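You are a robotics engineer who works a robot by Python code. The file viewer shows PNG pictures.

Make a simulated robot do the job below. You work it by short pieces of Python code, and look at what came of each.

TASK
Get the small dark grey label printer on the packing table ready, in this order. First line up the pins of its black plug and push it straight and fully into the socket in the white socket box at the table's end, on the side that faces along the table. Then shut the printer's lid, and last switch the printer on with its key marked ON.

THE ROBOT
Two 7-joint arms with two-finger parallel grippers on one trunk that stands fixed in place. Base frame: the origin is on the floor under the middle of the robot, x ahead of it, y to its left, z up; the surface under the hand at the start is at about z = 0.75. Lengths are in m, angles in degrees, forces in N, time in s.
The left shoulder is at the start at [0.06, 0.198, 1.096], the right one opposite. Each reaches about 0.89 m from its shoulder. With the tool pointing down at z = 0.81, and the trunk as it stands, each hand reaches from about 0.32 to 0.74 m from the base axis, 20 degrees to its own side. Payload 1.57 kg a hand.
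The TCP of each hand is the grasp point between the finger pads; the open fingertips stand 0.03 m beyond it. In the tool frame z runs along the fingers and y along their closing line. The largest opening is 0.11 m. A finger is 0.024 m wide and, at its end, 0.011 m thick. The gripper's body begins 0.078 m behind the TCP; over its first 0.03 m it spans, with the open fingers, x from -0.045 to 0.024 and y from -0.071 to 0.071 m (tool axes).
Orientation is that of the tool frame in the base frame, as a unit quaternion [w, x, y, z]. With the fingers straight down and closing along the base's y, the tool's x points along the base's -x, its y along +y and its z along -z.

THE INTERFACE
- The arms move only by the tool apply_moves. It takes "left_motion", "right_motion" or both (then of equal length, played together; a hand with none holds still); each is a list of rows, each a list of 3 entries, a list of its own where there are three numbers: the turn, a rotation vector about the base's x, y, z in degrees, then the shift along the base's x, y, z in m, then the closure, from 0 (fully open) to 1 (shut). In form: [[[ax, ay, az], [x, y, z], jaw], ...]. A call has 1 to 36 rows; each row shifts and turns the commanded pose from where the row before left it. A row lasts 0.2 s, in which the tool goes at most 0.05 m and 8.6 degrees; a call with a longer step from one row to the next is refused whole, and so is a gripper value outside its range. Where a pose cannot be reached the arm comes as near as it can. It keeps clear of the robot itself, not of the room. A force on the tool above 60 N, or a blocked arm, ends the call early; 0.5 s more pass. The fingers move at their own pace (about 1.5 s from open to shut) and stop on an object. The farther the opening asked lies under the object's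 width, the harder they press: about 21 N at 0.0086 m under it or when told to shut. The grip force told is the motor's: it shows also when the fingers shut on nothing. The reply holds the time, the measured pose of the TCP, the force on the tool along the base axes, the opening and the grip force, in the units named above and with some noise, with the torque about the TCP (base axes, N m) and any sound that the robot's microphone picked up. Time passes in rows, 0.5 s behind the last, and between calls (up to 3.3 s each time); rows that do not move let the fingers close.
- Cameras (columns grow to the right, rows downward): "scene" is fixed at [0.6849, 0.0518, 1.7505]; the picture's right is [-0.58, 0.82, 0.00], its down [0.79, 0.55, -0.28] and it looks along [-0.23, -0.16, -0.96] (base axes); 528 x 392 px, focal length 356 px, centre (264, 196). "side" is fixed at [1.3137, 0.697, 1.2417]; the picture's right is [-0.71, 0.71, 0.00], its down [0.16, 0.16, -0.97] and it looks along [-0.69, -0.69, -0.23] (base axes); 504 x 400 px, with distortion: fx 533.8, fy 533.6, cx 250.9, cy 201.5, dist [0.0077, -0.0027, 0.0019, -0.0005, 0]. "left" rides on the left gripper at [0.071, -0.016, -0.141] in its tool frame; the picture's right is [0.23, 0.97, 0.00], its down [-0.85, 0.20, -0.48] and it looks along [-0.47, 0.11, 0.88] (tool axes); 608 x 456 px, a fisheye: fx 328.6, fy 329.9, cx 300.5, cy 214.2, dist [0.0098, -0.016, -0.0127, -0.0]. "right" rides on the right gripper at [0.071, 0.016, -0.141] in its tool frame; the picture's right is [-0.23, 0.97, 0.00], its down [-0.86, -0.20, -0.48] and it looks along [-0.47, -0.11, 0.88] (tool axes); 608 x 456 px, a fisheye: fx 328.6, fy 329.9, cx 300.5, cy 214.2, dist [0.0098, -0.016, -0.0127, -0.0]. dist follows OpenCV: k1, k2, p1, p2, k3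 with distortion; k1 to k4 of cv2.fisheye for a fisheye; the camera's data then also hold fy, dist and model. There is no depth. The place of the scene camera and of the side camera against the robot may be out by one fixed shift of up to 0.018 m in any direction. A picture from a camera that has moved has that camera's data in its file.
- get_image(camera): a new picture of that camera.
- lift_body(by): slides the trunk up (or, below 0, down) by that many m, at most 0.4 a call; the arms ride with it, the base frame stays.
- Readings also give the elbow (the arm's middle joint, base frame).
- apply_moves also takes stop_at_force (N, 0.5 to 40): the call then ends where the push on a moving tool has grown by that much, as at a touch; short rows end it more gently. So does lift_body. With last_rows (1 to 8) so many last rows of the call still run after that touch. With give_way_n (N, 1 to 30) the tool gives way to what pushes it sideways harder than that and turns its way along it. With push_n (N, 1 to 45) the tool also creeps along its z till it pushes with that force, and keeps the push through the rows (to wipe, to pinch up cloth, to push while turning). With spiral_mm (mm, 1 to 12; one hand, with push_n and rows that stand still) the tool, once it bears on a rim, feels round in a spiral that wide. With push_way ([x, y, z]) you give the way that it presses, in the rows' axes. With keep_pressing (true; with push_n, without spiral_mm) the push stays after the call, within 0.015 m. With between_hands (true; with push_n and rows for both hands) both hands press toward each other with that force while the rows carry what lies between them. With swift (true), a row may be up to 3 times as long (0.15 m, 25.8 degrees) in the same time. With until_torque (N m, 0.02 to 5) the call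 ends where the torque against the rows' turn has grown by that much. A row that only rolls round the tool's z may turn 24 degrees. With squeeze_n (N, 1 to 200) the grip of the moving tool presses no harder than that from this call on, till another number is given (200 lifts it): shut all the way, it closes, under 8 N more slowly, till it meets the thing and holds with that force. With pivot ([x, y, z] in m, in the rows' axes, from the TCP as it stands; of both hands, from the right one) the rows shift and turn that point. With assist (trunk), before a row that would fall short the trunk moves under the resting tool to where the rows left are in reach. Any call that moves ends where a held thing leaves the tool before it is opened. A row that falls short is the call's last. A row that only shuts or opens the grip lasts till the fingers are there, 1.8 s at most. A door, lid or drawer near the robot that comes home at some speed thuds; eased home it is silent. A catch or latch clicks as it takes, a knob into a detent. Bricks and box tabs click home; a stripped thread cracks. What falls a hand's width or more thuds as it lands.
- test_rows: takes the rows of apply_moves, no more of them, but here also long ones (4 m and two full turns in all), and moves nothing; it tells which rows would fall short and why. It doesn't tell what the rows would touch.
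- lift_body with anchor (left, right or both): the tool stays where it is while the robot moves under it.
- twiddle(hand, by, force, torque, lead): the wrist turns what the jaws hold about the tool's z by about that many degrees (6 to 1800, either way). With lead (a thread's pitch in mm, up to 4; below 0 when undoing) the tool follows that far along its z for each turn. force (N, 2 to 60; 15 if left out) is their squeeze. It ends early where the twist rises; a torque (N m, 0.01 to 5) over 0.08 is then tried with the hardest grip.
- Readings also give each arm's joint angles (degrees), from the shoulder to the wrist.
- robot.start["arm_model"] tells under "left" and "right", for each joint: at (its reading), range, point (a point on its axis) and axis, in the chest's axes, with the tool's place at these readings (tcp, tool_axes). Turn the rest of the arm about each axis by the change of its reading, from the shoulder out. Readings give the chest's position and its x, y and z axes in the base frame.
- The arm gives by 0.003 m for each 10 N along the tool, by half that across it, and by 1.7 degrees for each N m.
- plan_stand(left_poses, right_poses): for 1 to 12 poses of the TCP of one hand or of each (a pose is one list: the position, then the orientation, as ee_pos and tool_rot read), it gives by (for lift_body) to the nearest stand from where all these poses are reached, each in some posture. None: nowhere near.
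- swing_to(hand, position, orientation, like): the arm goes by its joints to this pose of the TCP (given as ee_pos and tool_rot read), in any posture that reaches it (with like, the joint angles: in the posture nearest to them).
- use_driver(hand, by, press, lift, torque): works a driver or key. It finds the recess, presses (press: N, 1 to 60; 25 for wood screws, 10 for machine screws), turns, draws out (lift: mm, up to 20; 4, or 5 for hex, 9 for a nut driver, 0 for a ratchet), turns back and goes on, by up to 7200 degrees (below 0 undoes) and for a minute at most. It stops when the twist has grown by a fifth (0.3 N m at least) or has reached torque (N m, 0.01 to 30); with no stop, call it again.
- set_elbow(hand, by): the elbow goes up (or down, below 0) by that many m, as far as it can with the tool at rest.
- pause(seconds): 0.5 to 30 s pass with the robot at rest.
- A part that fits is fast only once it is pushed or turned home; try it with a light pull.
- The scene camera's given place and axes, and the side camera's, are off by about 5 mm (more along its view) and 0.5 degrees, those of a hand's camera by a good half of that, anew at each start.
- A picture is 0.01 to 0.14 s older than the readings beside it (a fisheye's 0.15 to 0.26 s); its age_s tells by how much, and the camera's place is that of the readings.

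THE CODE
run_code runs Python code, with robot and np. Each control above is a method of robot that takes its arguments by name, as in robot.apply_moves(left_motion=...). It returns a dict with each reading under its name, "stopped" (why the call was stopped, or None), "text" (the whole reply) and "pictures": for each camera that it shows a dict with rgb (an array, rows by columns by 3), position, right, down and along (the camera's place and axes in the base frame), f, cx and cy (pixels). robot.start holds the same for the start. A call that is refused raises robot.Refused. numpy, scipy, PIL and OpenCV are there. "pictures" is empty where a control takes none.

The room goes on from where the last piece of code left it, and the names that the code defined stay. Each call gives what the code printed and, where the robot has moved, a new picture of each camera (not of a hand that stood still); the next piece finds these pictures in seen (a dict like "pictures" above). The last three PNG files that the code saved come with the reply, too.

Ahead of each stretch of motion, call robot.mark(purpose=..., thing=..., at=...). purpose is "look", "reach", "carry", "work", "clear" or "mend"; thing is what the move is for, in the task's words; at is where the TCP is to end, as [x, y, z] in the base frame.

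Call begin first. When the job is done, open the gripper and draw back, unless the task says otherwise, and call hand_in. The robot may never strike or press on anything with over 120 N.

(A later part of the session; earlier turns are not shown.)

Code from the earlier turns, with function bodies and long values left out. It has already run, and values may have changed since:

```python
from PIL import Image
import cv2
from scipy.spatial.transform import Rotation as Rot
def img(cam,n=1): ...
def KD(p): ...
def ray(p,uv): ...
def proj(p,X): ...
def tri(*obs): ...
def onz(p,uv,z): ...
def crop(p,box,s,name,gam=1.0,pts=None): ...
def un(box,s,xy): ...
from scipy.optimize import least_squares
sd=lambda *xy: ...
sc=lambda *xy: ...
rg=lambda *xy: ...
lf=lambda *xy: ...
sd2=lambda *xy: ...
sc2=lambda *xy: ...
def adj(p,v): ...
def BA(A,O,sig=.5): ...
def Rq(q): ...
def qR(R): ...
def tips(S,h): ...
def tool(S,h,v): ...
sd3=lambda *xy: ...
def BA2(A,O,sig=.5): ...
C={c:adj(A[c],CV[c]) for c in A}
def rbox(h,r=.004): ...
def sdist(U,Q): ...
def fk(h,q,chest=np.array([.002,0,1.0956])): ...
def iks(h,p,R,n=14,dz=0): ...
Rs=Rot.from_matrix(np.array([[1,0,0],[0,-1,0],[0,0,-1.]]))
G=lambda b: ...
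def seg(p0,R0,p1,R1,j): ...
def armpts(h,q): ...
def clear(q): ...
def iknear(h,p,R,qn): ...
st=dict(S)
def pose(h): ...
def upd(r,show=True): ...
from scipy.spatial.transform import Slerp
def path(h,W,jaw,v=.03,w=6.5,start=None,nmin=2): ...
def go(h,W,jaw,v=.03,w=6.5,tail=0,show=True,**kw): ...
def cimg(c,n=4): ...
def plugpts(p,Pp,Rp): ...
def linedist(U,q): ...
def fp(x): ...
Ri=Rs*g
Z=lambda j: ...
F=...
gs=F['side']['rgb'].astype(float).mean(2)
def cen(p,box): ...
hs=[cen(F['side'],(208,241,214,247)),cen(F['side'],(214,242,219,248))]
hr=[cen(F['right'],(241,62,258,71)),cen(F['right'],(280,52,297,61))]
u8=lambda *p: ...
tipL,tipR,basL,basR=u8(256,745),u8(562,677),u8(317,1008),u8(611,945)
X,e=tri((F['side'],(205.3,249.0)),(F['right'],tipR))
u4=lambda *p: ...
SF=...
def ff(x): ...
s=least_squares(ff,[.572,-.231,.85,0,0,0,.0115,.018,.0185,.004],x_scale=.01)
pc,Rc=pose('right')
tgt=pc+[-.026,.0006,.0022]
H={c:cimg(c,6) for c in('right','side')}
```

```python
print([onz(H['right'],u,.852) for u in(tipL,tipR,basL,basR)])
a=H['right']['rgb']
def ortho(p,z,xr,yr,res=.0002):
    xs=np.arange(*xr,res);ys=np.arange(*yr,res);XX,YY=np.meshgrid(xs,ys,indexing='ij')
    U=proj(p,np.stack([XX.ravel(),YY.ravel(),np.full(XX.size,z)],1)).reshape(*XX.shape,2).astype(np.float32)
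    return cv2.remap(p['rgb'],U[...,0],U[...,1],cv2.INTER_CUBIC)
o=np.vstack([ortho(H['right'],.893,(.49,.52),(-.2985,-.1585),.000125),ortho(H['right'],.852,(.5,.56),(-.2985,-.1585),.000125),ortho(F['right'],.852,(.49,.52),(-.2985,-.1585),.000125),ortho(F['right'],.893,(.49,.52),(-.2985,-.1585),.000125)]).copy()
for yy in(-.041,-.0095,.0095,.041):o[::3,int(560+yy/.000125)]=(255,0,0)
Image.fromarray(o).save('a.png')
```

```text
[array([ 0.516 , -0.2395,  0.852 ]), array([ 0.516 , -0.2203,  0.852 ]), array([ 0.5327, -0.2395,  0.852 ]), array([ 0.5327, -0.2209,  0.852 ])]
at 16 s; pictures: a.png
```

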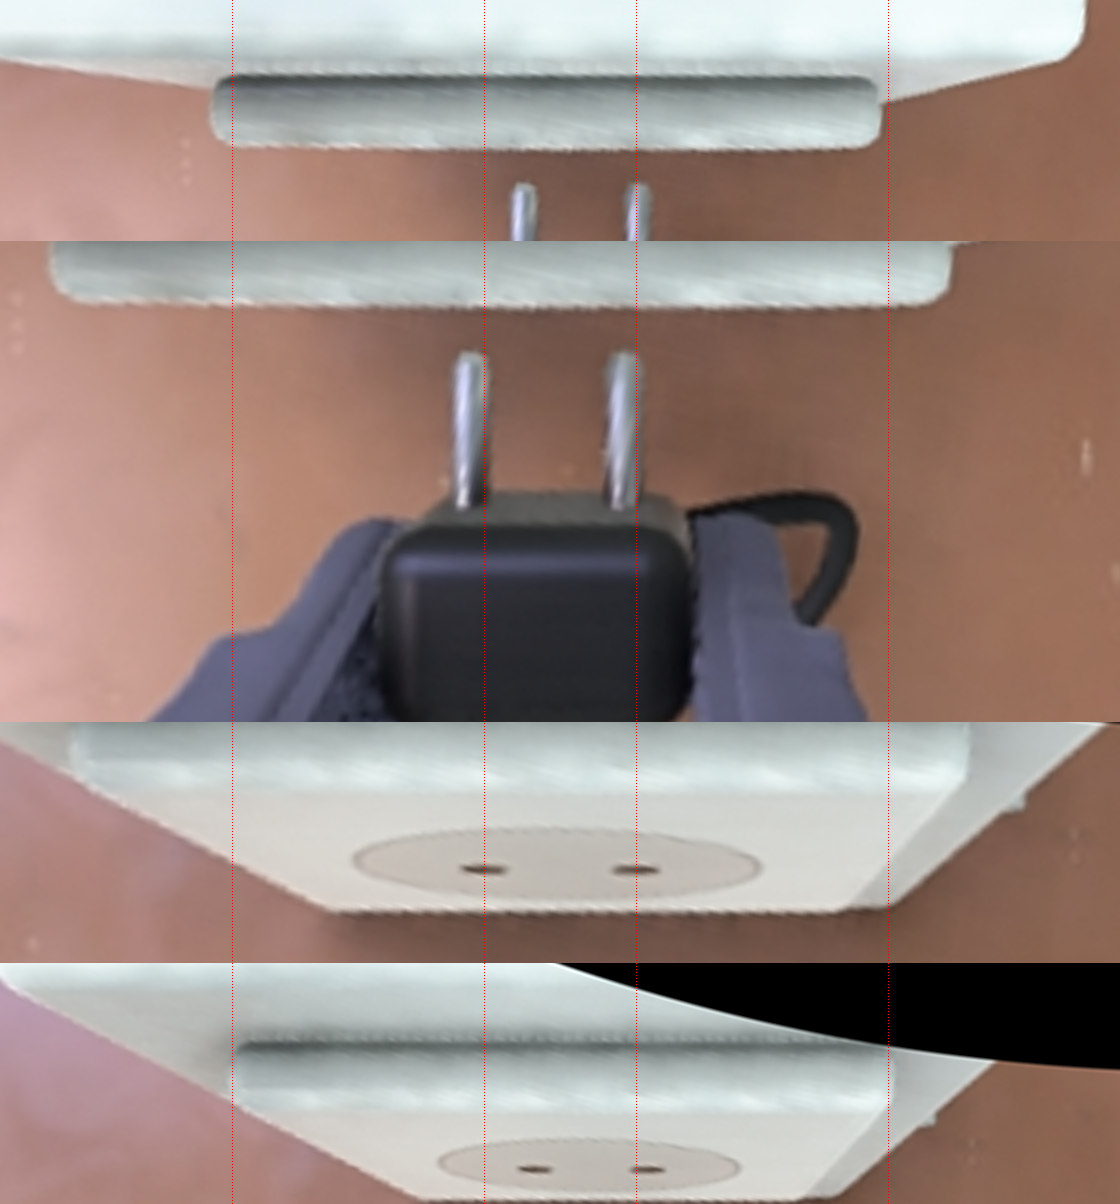

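```python
pc,Rc=pose('right');tgt=pc+[-.025,0,0]
robot.mark(purpose='work',thing='black plug into the socket',at=list(tgt))
r=upd(robot.apply_moves(right_motion=[[[0,0,0],[-.0025,0,0],1]]*10,stop_at_force=10))
I={c:cimg(c,3) for c in('right','side')}
crop(I['right'],(215,110,395,250),6,'a.png',.6)
crop(I['side'],(185,220,237,270),18,'c.png',.7)
```

```text
time_s: 18.6
left_ee_pos: [0.5375, 0.2207, 1.1144]
left_tool_rot: [0.001, 0.001, 1.0, 0.001]
left_force: [0.2, 0.0, 0.0]
left_torque: [-0.02, 0.0, -0.01]
left_opening: 0.11
left_finger_force: 0.0
left_joint angles: [-40.3, 25.9, -44.8, 79.3, -2.2, 80.9, -1.2]
left_elbow: [0.1956, 0.2124, 1.3765]
right_ee_pos: [0.5358, -0.2299, 0.8616]
right_tool_rot: [-0.085, -0.006, 0.996, 0.002]
right_force: [1.8, -0.1, -1.1]
right_torque: [-0.01, 0.01, 0.0]
right_opening: 0.0355
right_finger_force: 21.1
right_joint angles: [1.6, 42.5, -2.1, 87.0, -21.5, 61.4, 10.0]
right_elbow: [0.293, -0.2743, 1.2834]
right joints allow a turn about the tool's z of: [210.0, -200.0]
trunk travel left (down, up): [-0.545, 0.045]
chest position: [0.002, -0.0002, 1.0976]
chest axes: [[1.0, -0.0001, -0.0024], [0.0001, 1.0, 0.0002], [0.0024, -0.0002, 1.0]]
stopped in row 10 (right hand): the force on the tool changed by as much as was asked; the commanded pose now lies on the row's line, as far along as the tool got
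at 19 s; pictures: scene, right, side, a.png, c.png
```

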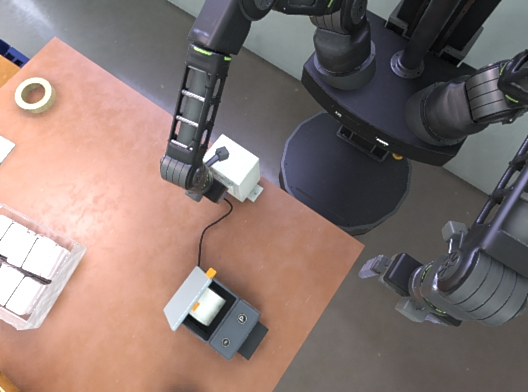

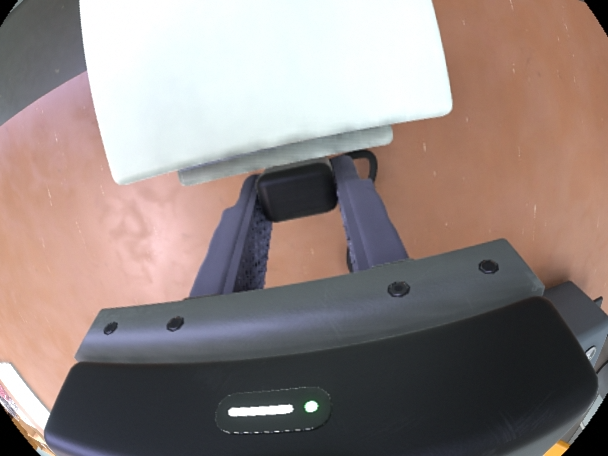

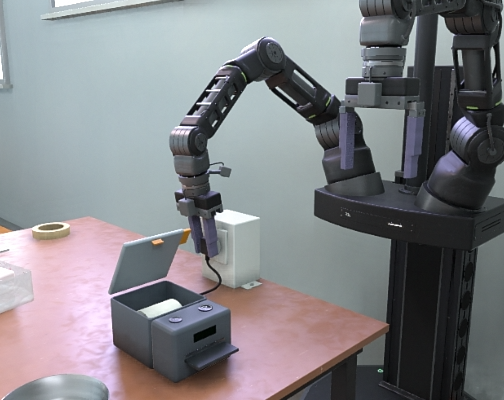

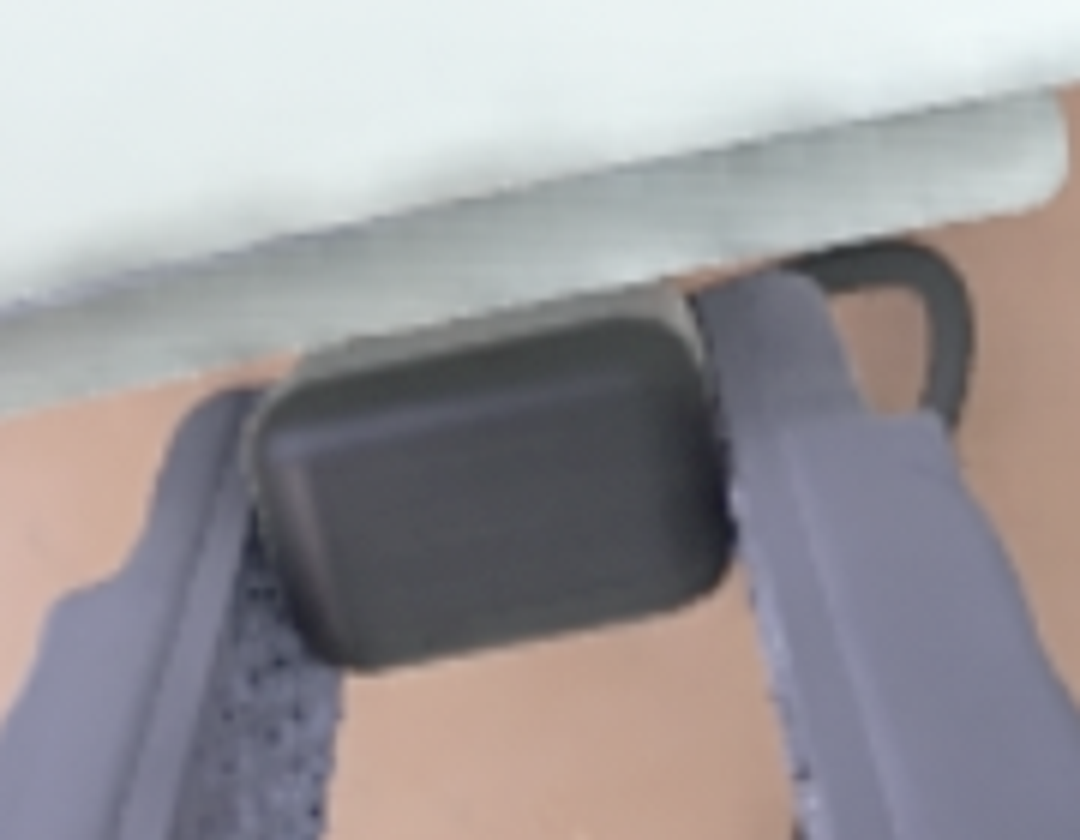

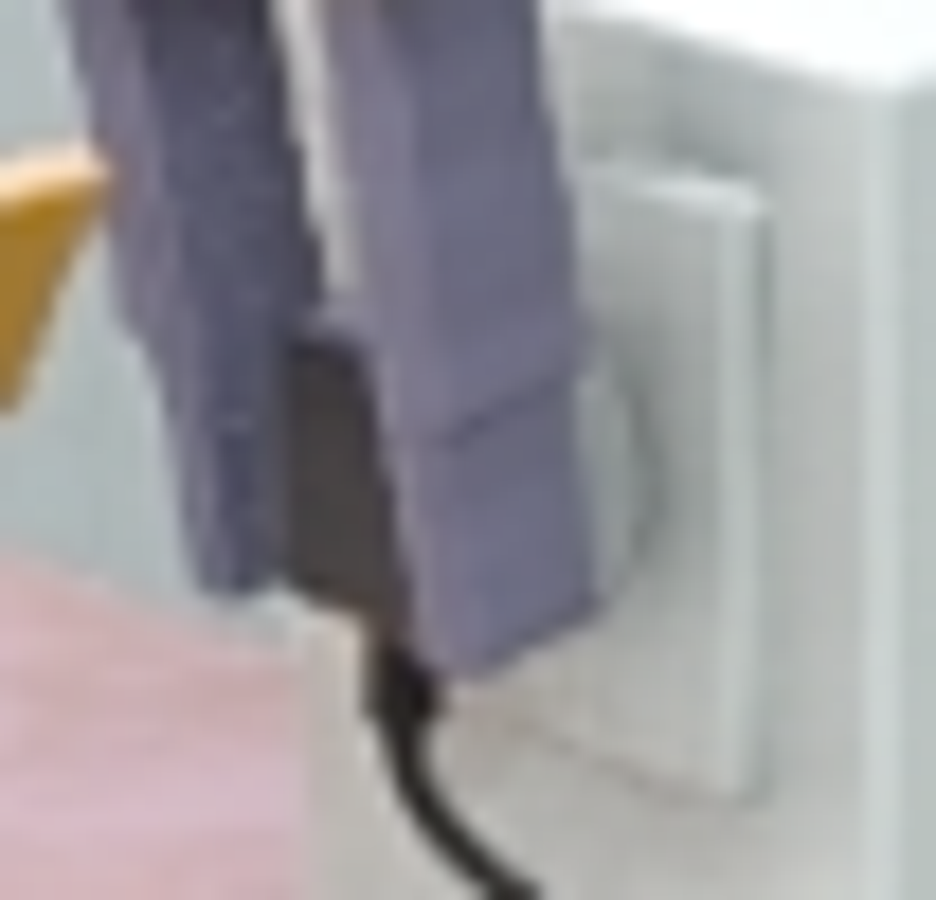

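```python
def brief(r):print('\n'.join(l for l in r['text'].split('\n') if not l.startswith(('left_','chest','trunk'))))
r=upd(robot.apply_moves(right_motion=[Z(1)]*5,push_n=27,push_way=[-1,0,0]),False);brief(r)
I={c:cimg(c,3) for c in('right','side')}
crop(I['right'],(215,110,395,250),6,'a.png',.6)
crop(I['side'],(185,220,237,270),18,'c.png',.7)
```

```text
time_s: 19.9
right_ee_pos: [0.5322, -0.2296, 0.8635]
right_tool_rot: [-0.08, -0.006, 0.997, 0.0]
right_force: [22.4, -2.1, -5.3]
right_mean force: [17.52, -2.2, -3.88]
right_torque: [-0.03, -0.14, 0.04]
right_opening: 0.0359
right_finger_force: 21.3
right_joint angles: [1.1, 40.7, -2.4, 89.8, -22.0, 59.7, 10.8]
right_elbow: [0.289, -0.2754, 1.2923]
right joints allow a turn about the tool's z of: [210.0, -200.0]
at 20 s; pictures: scene, right, side, a.png, c.png
```

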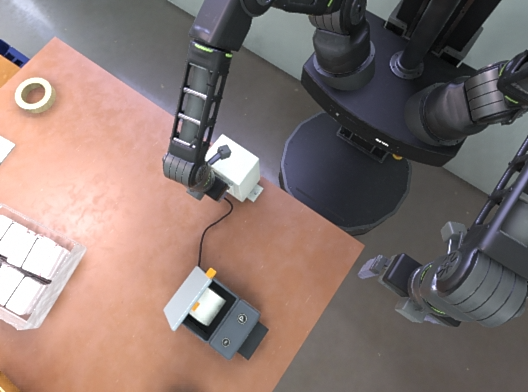

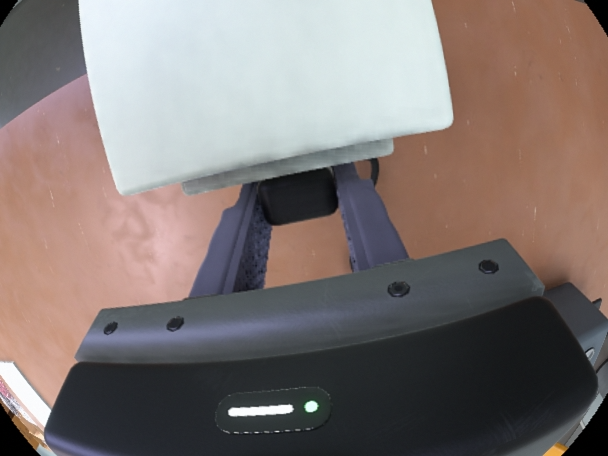

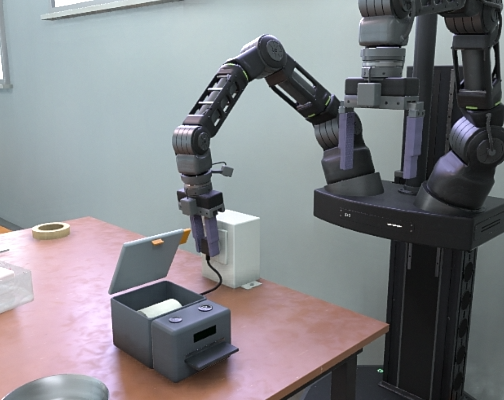

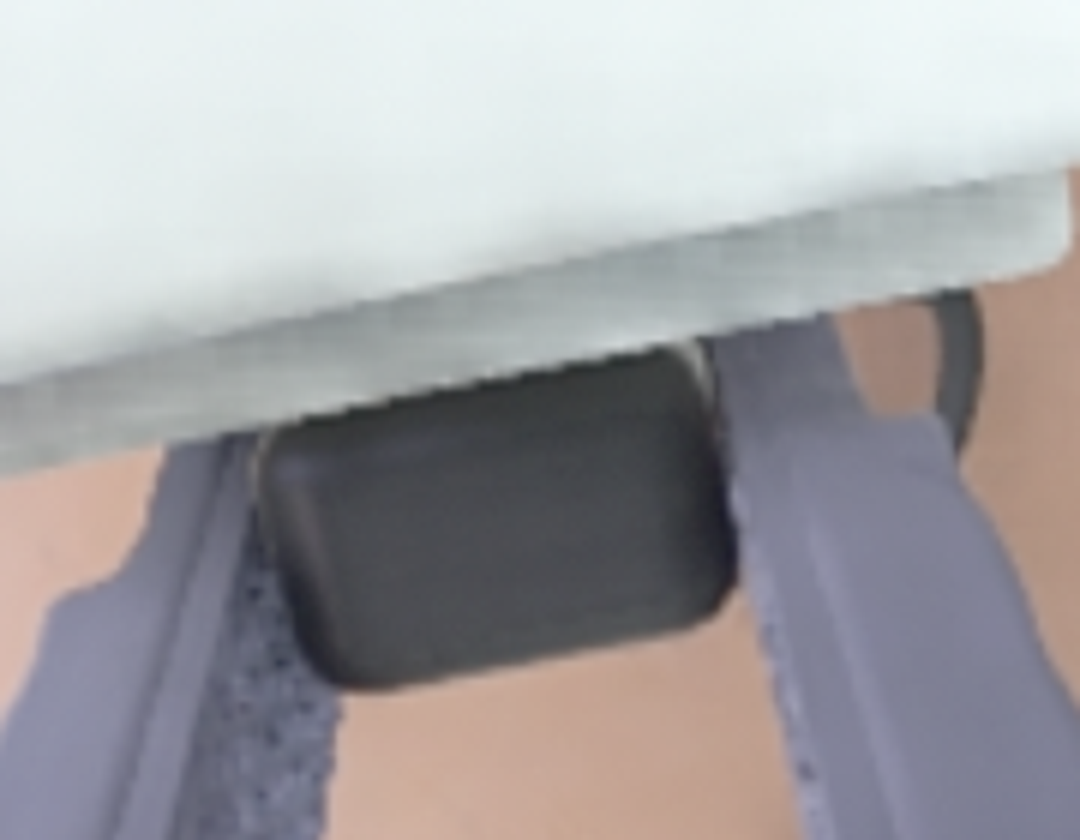

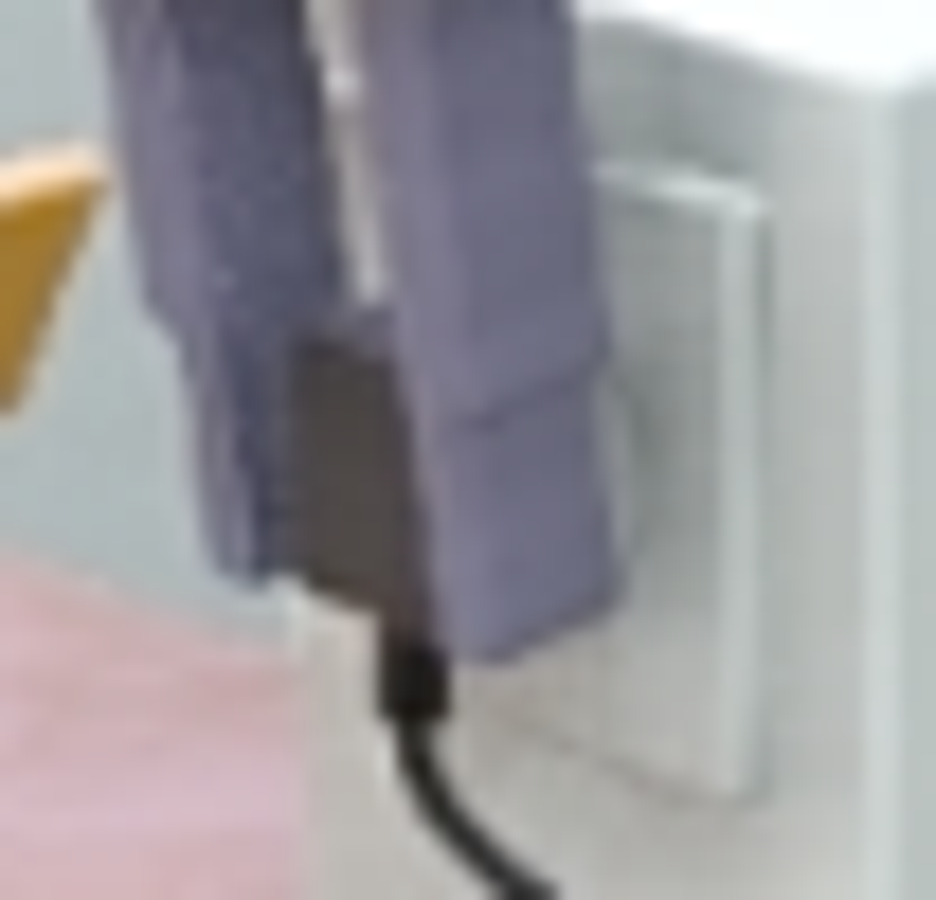

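```python
def edge(p,z,xr,yr,sign):
    o=ortho(p,z,xr,yr,.0001).astype(float).mean(2).mean(1);d=np.convolve(np.gradient(o),np.ones(7)/7,'same')*sign
    return round(xr[0]+.0001*np.argmax(d),4)
for nm,p in(('H',H['right']),('I',I['right'])):
    t=p['tcp'][0]
    e1=edge(p,.892,(.503,.513),(-.238,-.222),-1);e0=edge(p,.909,(.493,.503),(-.238,-.222),-1);e2=edge(p,.867,(t-.008,t+.012),(-.238,-.222),1)
    print(nm,e0,e1,e2,round(e2-e1,4))
J=cimg('right',3);print(np.abs(J['rgb'].astype(int)-I['right']['rgb']).mean(),J['position'],I['right']['position'],J['age_s'])
```

```text
H 0.5008 0.5086 0.5568 0.0482
I 0.5001 0.509 0.5371 0.0281
3.831329110880271 [ 0.48472639 -0.21288631  1.01307999] [ 0.48472639 -0.21288631  1.01307999] 0.204
at 20 s; pictures: none, as the robot has not moved
```

```python
r=upd(robot.apply_moves(right_motion=[[[0,.3,0],[0,-.0002,-.0007],1]]*2+[Z(1)]*5,push_n=35,push_way=[-1,0,0]),False);brief(r)
I={c:cimg(c,4) for c in('right','side')}
crop(I['right'],(215,110,395,250),6,'a.png',.6)
crop(I['side'],(185,220,237,270),18,'c.png',.7)
p=I['right'];e1=edge(p,.892,(.503,.513),(-.238,-.222),-1);e2=edge(p,.867,(.525,.545),(-.238,-.222),1);print(e1,e2,e2-e1)
```

```text
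time_s: 21.7
right_ee_pos: [0.5245, -0.2297, 0.8636]
right_tool_rot: [-0.075, 0.0, 0.997, 0.0]
right_force: [35.1, -0.8, -4.6]
right_mean force: [30.74, -1.87, -3.03]
right_torque: [-0.07, -0.64, -0.27]
right_opening: 0.0356
right_finger_force: 21.1
right_joint angles: [0.9, 39.0, -2.7, 92.6, -22.1, 58.0, 11.7]
right_elbow: [0.2824, -0.2776, 1.2961]
right joints allow a turn about the tool's z of: [210.0, -200.0]
heard: snap
0.5082 0.5325 0.02429999999999999
at 22 s; pictures: scene, right, side, a.png, c.png
```

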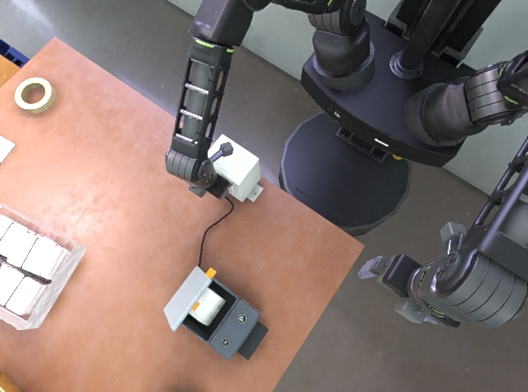

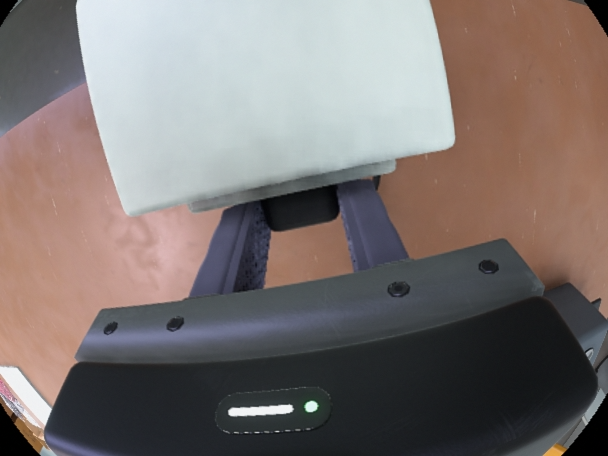

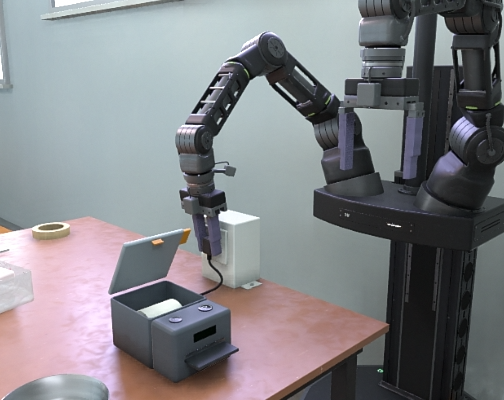

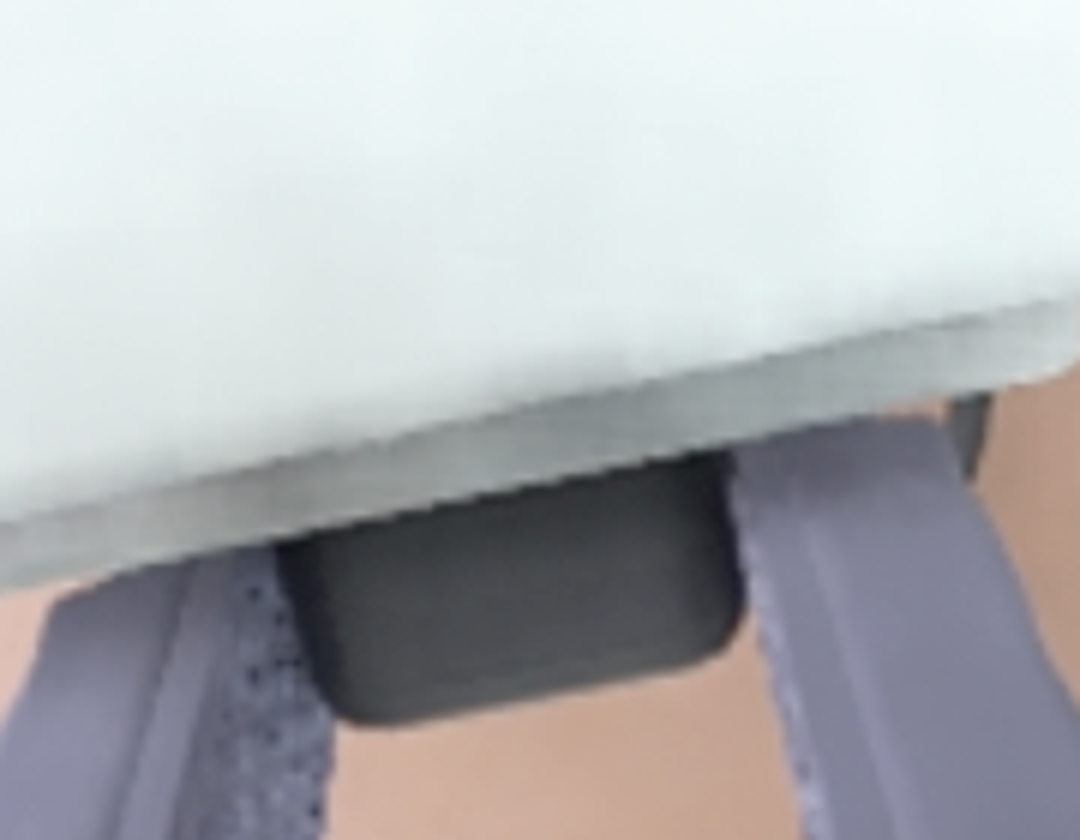

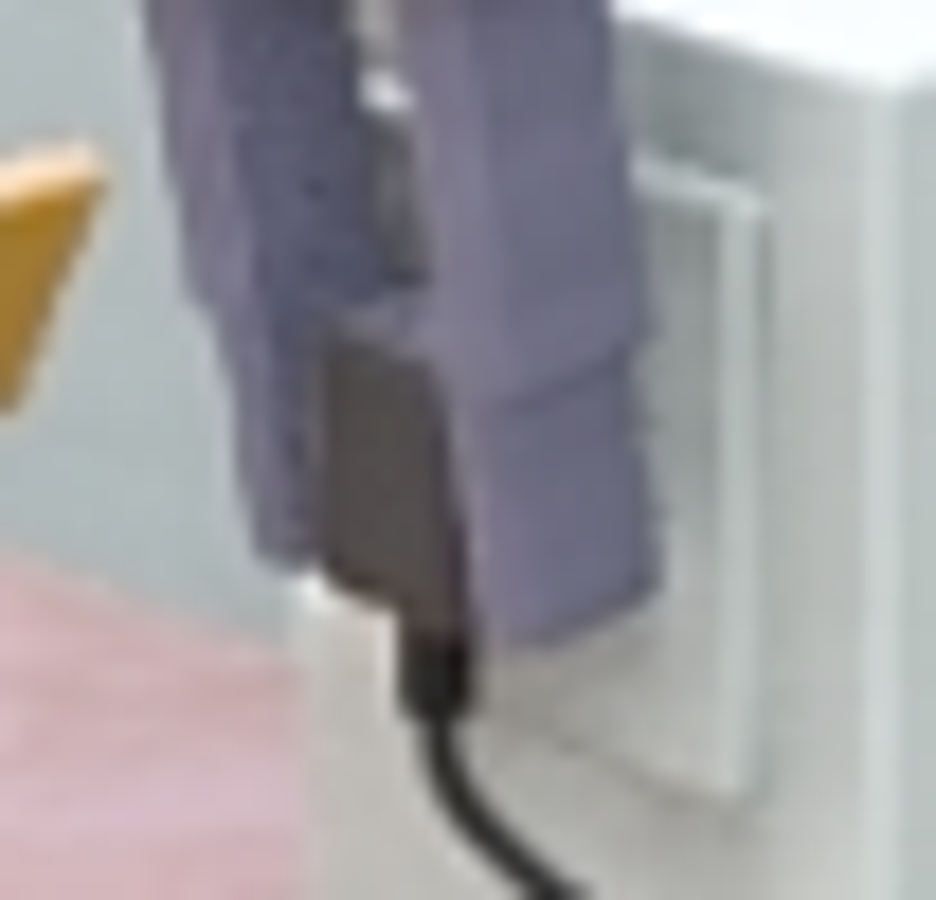

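```python
robot.mark(purpose='work',thing='black plug (light pull to check)',at=list(pose('right')[0]))
r=upd(robot.apply_moves(right_motion=[Z(1)]*3,push_n=4,push_way=[1,0,0]),False);brief(r)
I={c:cimg(c,4) for c in('right','side')}
p=I['right'];e1=edge(p,.892,(.503,.513),(-.238,-.222),-1);e2=edge(p,.867,(.525,.545),(-.238,-.222),1);print(e1,e2,e2-e1)
# printer geometry from the fixed cameras
for k,(a_,b_) in {'lid front far':((140,145),(148,610)),'lid front near':((492,52),(455,200)),'lid hinge far':((52,436),(66,440)),'lid hinge near':((398,338),(332,88)),'rim front far':((298,597),(418,700)),'rim front near':((640,470),(680,352)),'catch':((352,138),(333,415)),'k1':((631,526),(699,511)),'k2':((453,597),(567,698))}.items():
    print(k,*tri((C['side'],sd2(*a_)[1]),(C['scene'],sc2(*b_)[1])))
print([onz(C['side'],sd2(*u)[1],.845) for u in((68,468),(398,362),(298,597),(640,470))])
print([onz(C['side'],sd2(*u)[1],.751) for u in((80,745),(455,975))])
```

```text
time_s: 22.6
right_ee_pos: [0.5273, -0.2313, 0.8623]
right_tool_rot: [-0.095, -0.001, 0.995, 0.001]
right_force: [-3.2, 0.4, 2.7]
right_mean force: [14.03, -0.77, -0.17]
right_torque: [0.06, -0.23, -0.26]
right_opening: 0.0356
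right_finger_force: 20.6
right_joint angles: [1.4, 41.9, -2.4, 88.4, -21.1, 61.6, 10.5]
right_elbow: [0.2927, -0.275, 1.2867]
right joints allow a turn about the tool's z of: [210.0, -200.0]
0.5089 0.5331 0.0242
lid front far [ 0.8439 -0.0779  0.963 ] [0.0006, 0.0006]
lid front near [ 0.7166 -0.0774  0.9646] [0.0019, 0.0019]
lid hinge far [ 0.8419 -0.1441  0.8544] [0.001, 0.001]
lid hinge near [ 0.7133 -0.144   0.8512] [0.0021, 0.0021]
rim front far [ 0.8404 -0.0145  0.844 ] [0.0, 0.0]
rim front near [ 0.7165 -0.011   0.8451] [0.001, 0.001]
catch [ 0.7785 -0.0698  0.9524] [0.0006, 0.0006]
k1 [0.7492 0.0218 0.8477] [0.0, 0.0]
k2 [0.8137 0.0213 0.8471] [0.0002, 0.0002]
[array([ 0.8397, -0.1376,  0.845 ]), array([ 0.716 , -0.1372,  0.845 ]), array([ 0.8416, -0.0128,  0.845 ]), array([ 0.717 , -0.0121,  0.845 ])]
[array([ 0.8397, -0.1405,  0.751 ]), array([0.8358, 0.0469, 0.751 ])]
at 23 s; pictures: scene, side
```

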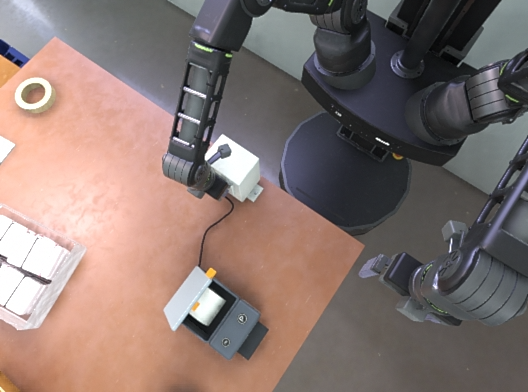

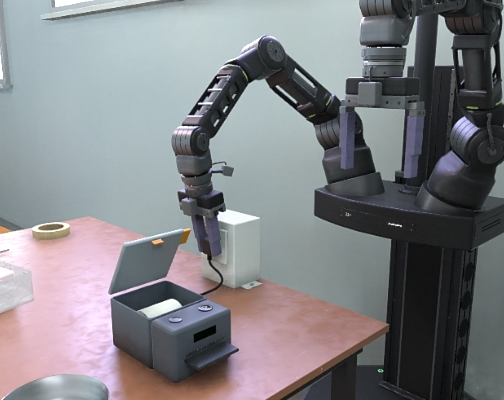

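```python
Rd=Rq([0,0,1,0]);Rl_=Rot.from_rotvec(np.radians([0,-33,0]))*Rd
cpt=Rl_.apply([.012,.011,.0285]);print(cpt)
def lidp(th,r=.105,d=.004):
    t=np.radians(th);return np.array([.776,-.141+r*np.cos(t)-d*np.sin(t),.849+r*np.sin(t)+d*np.cos(t)])-cpt
pc,Rc=pose('right');sl=Slerp([0,1],Rot.concatenate([Rc,Rl_]))
W=[(pc+[.018,0,.055],sl(.03)),(np.array([.65,-.21,.975]),sl(.55)),(lidp(72),Rl_)]
rows=path('right',W,1,v=.032,w=7);zz=np.cumsum([r_[1][2] for r_ in rows])
for r_,z in zip(rows,zz):
    if z<.06:r_[2]=.5
arc=[[[0,0,0],list(lidp(a_-6)-lidp(a_)),1] for a_ in range(72,0,-6)]
t=robot.test_rows(right_motion=rows+arc)['text'];print(len(rows),t,lidp(72))
if 'every row' in t:
    robot.mark(purpose='clear',thing='black plug',at=list(pc))
    brief(upd(robot.apply_moves(right_motion=[Z(.5)]),False))
    robot.mark(purpose='reach',thing="printer's lid",at=list(lidp(72)))
    brief(upd(robot.apply_moves(right_motion=rows),False))
    K={c:cimg(c,4) for c in('right','side','scene')}
    crop(K['side'],(100,170,270,320),6,'a.png',.7)
    crop(K['scene'],(185,120,305,230),8,'b.png',.7)
```

```text
[ 0.00545817  0.011      -0.03043778]
13 every row is in reach [ 0.77054183 -0.12335744  0.98053478]
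time_s: 24.0
right_ee_pos: [0.5282, -0.2301, 0.8634]
right_tool_rot: [-0.096, -0.001, 0.995, 0.001]
right_force: [0.4, 0.7, -0.3]
right_mean force: [-1.53, -0.27, 0.6]
right_torque: [-0.03, 0.0, -0.04]
right_opening: 0.0547
right_finger_force: 0.0
right_joint angles: [1.3, 42.1, -2.5, 88.1, -21.1, 61.7, 10.6]
right_elbow: [0.2933, -0.2732, 1.2883]
right joints allow a turn about the tool's z of: [210.0, -200.0]
time_s: 27.2
right_ee_pos: [0.7722, -0.1197, 0.9813]
right_tool_rot: [0.283, -0.006, 0.959, -0.002]
right_force: [0.1, 0.1, 0.3]
right_torque: [0.0, -0.01, 0.02]
right_opening: 0.0
right_finger_force: 14.1
right_joint angles: [-13.0, 52.5, -5.2, 61.5, -30.4, 39.2, 23.5]
right_elbow: [0.3191, -0.1989, 1.2648]
right joints allow a turn about the tool's z of: [180.0, -210.0]
at 27 s; pictures: scene, right, side, a.png, b.png
```

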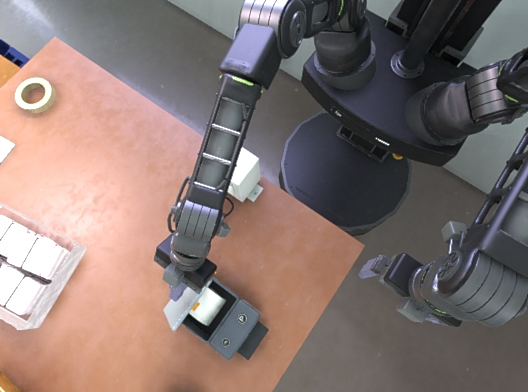

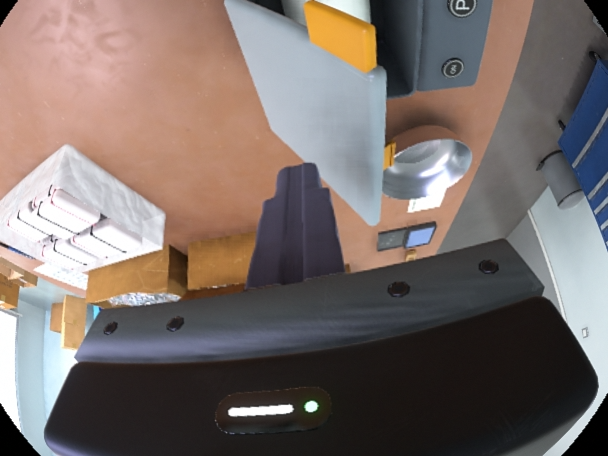

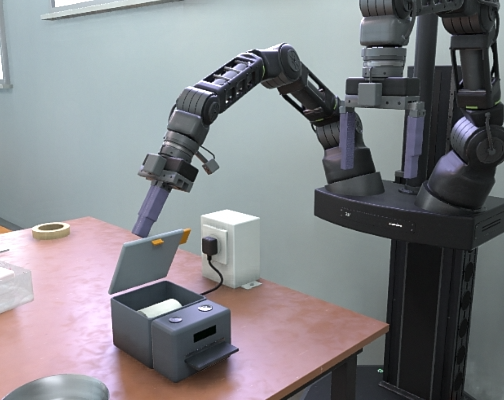

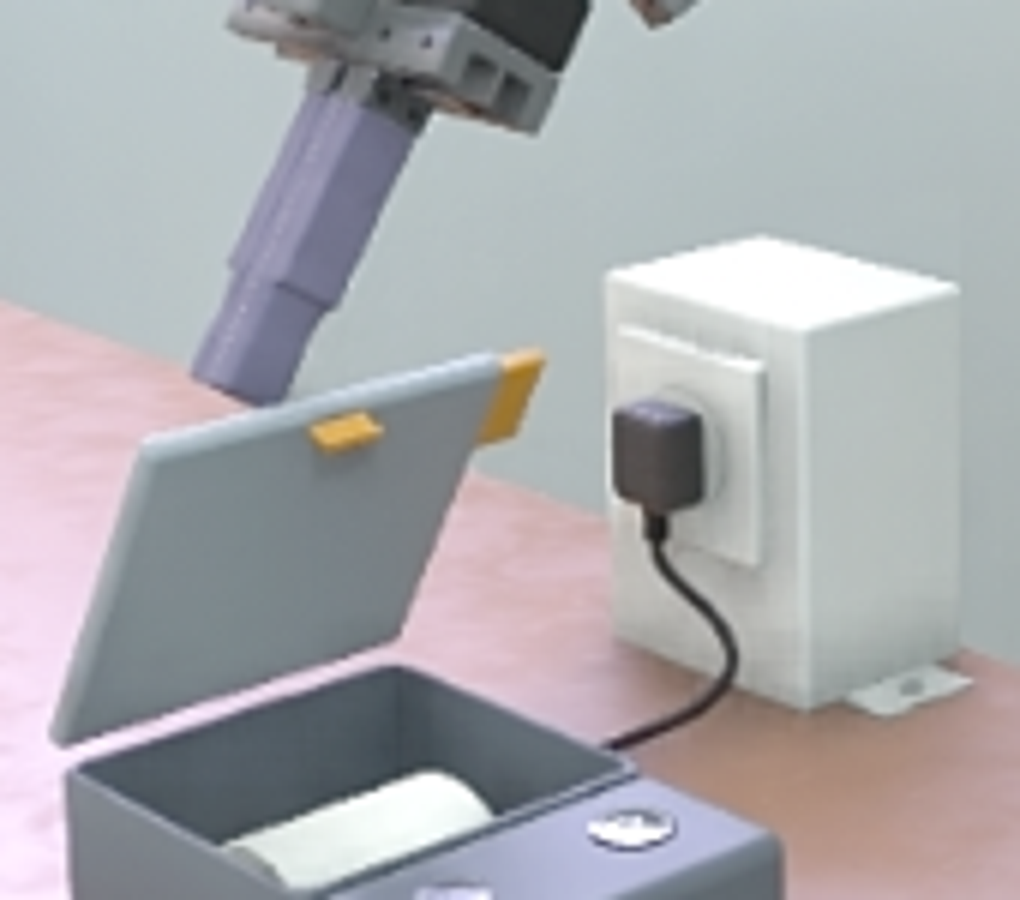

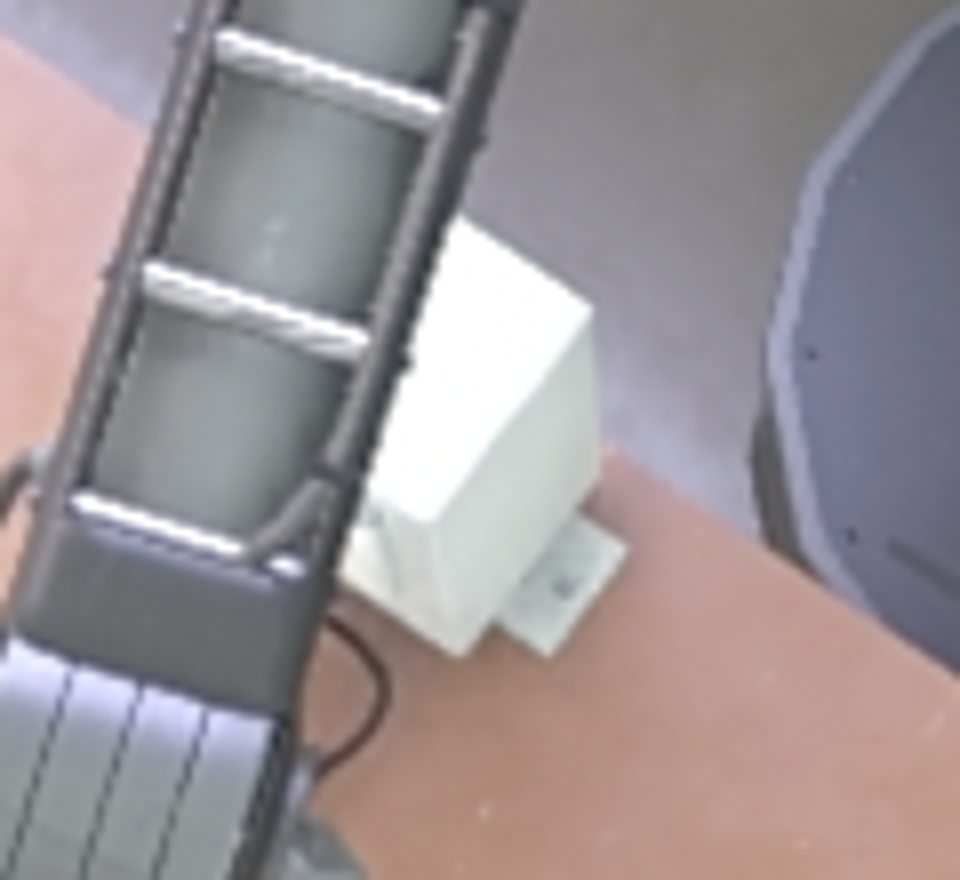

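```python
crop(K['right'],(420,0,500,100),9,'c.png',.8)
pc,Rc=pose('right');Q=[pc]+[lidp(a_,.108) for a_ in np.arange(67,-3.1,-2.5)]
rows=[[[0,0,0],list(Q[i+1]-Q[i]),1] for i in range(len(Q)-1)]
robot.mark(purpose='work',thing="printer's lid",at=list(lidp(0,.108)))
brief(upd(robot.apply_moves(right_motion=rows,stop_at_force=12),False));print(lidp(0,.108))
L={c:cimg(c,4) for c in('right','side','scene')}
crop(L['side'],(100,250,250,390),7,'a.png',.7)
```

```text
time_s: 33.6
right_ee_pos: [0.7709, -0.0461, 0.8875]
right_tool_rot: [0.286, -0.005, 0.958, -0.001]
right_force: [-0.7, 0.9, 1.9]
right_torque: [0.03, 0.01, -0.03]
right_opening: 0.0
right_finger_force: 13.9
right_joint angles: [-19.1, 65.1, -10.4, 59.1, -32.5, 31.8, 34.7]
right_elbow: [0.3427, -0.1473, 1.2192]
right joints allow a turn about the tool's z of: [180.0, -220.0]
heard: click
stopped in row 29 (right hand): the force on the tool changed by as much as was asked; the commanded pose now lies on the row's line, as far along as the tool got
[ 0.77054183 -0.044       0.88343778]
at 34 s; pictures: scene, right, side, c.png, a.png
```

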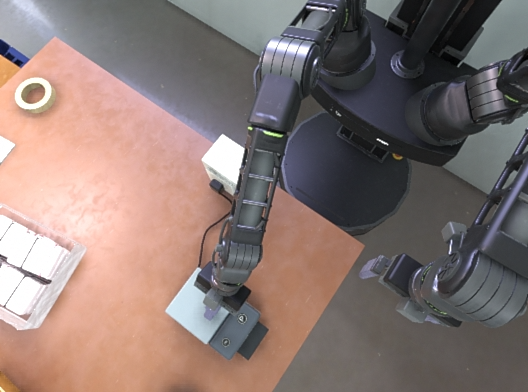

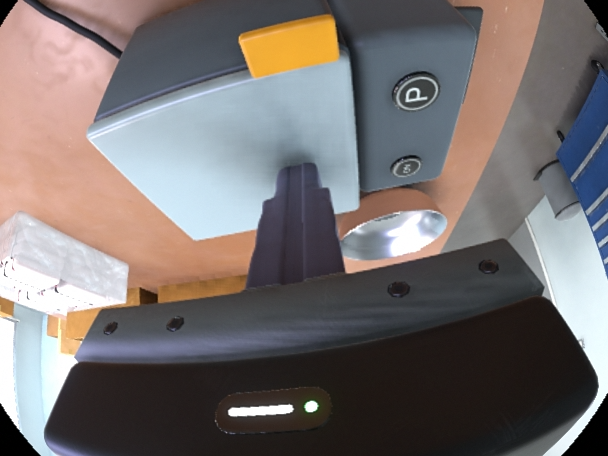

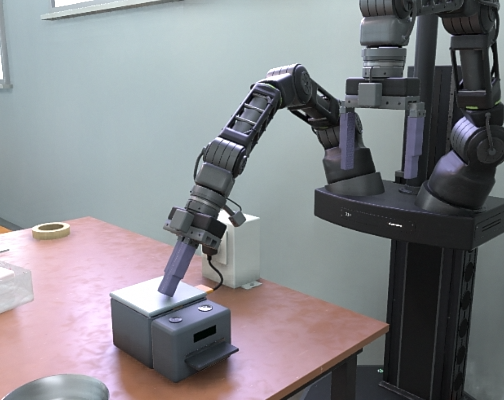

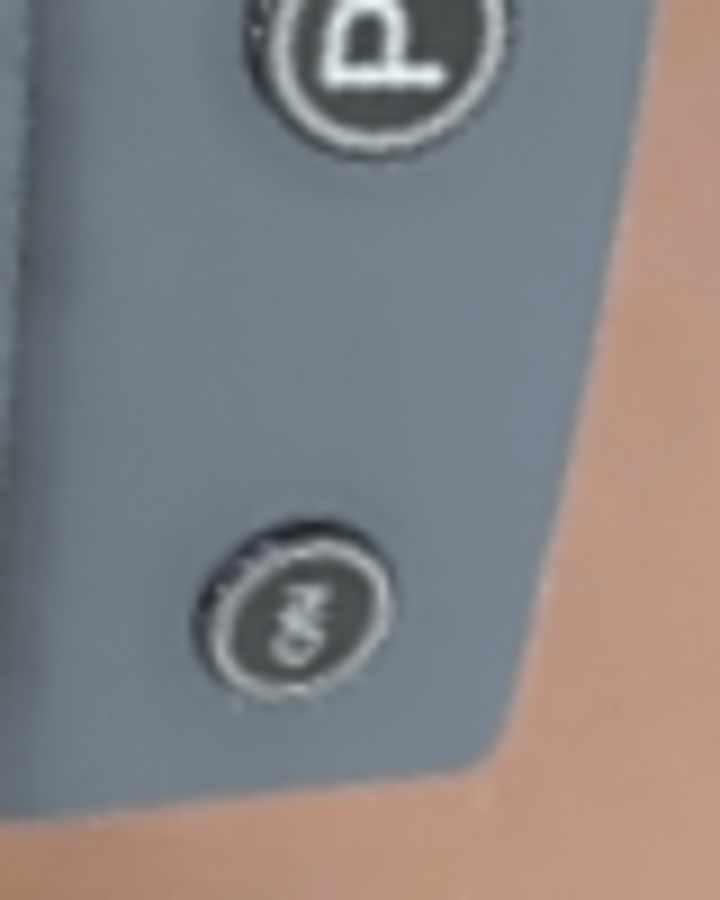

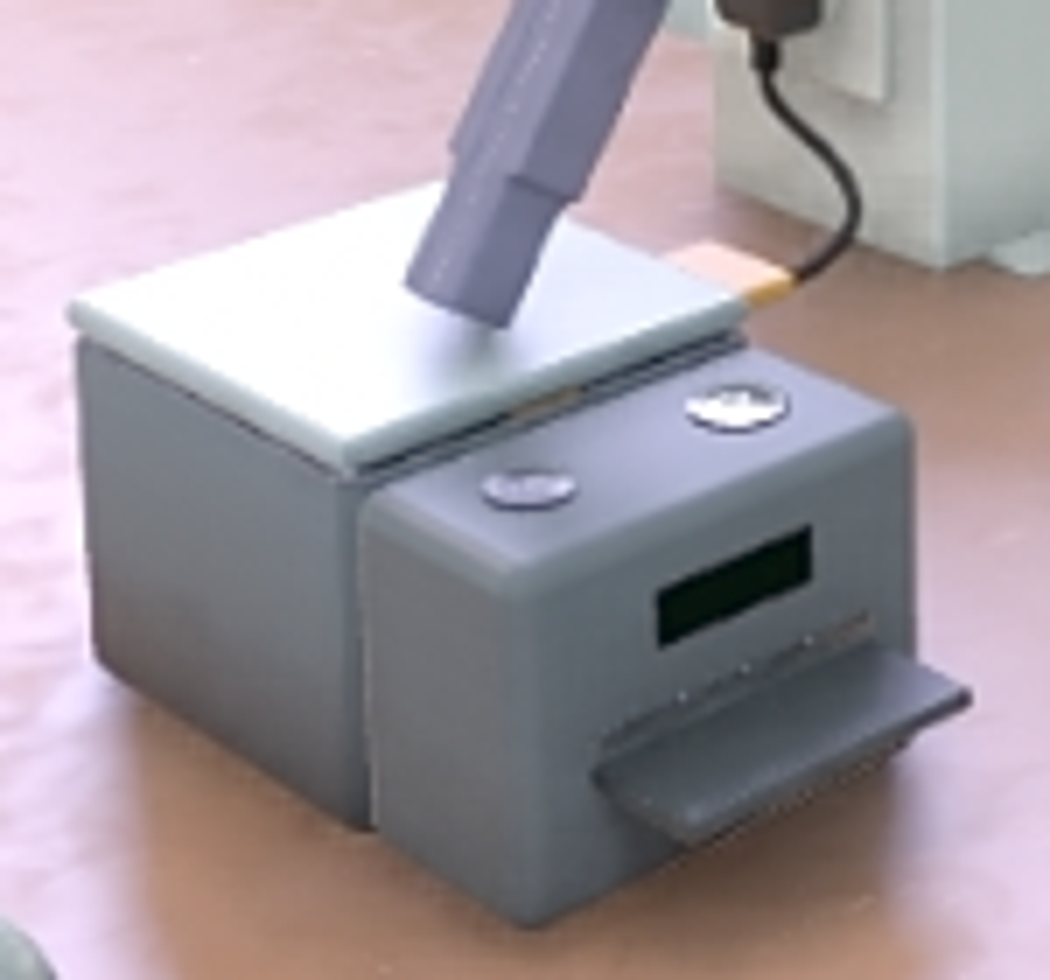

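```python
u7=lambda *p:un((100,250),7,p)
zf=tri((L['side'],u7(343,447)),(L['right'],(358.5,209)));zh=tri((L['side'],u7(70,302)),(L['right'],(194,239.5)));print(zf,zh)
kk,e=tri((L['side'],u7(529,486)),(L['right'],(406.5,167)),(L['scene'],(225.4,341.8)));print(kk,e,onz(L['right'],(406.5,167),.8475))
Rk=Rot.from_rotvec(np.radians([18,0,0]))*Rot.from_rotvec(np.radians([0,-37,0]))*Rd
corner=np.array([.011,-.009,.0285]);pk=kk-Rk.apply(corner);print(Rk.as_matrix().round(2),pk)
pc,Rc=pose('right');sl=Slerp([0,1],Rot.concatenate([Rc,Rk]))
rows=path('right',[(pc+[.008,.012,.018],sl(.25)),(pk+[0,0,.018],Rk)],1,v=.02,w=5)
t=robot.test_rows(right_motion=rows+[[[0,0,0],[0,0,-.028],1]])['text'];print(t)
if 'every row' in t and abs(zf[0][2]-zh[0][2])<.002:
    robot.mark(purpose='reach',thing='key marked ON',at=list(pk+[0,0,.018]))
    brief(upd(robot.apply_moves(right_motion=rows),False))
    M={c:cimg(c,4) for c in('right','side','scene')}
    cc=tool(st,'right',corner);pts=np.array([cc,[cc[0],cc[1],kk[2]]]);print(cc)
    crop(M['side'],(100,250,250,390),7,'a.png',.7,pts);crop(M['right'],(220,70,380,210),6,'b.png',.7,pts)
```

```text
(array([ 0.8427, -0.0122,  0.8556]), [0.0002, 0.0002]) (array([ 0.8415, -0.1383,  0.855 ]), [0.0001, 0.0001])
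[0.8137 0.0222 0.8474] [0.0002, 0.0011, 0.0009] [0.8132 0.0232 0.8475]
[[-0.8   0.    0.6 ]
 [ 0.19  0.95  0.25]
 [-0.57  0.31 -0.76]] [0.80533326 0.02168026 0.87812422]
every row is in reach
time_s: 35.4
right_ee_pos: [0.8052, 0.0221, 0.8944]
right_tool_rot: [0.31, 0.051, 0.938, 0.145]
right_force: [0.7, 0.6, -1.2]
right_torque: [0.02, 0.0, 0.0]
right_opening: 0.0
right_finger_force: 14.0
right_joint angles: [-13.3, 72.0, 1.0, 46.8, -24.1, 27.5, 30.9]
right_elbow: [0.3562, -0.1531, 1.1812]
right joints allow a turn about the tool's z of: [170.0, -220.0]
[0.81332364 0.02242201 0.86360791]
at 35 s; pictures: scene, right, side, a.png, b.png
```

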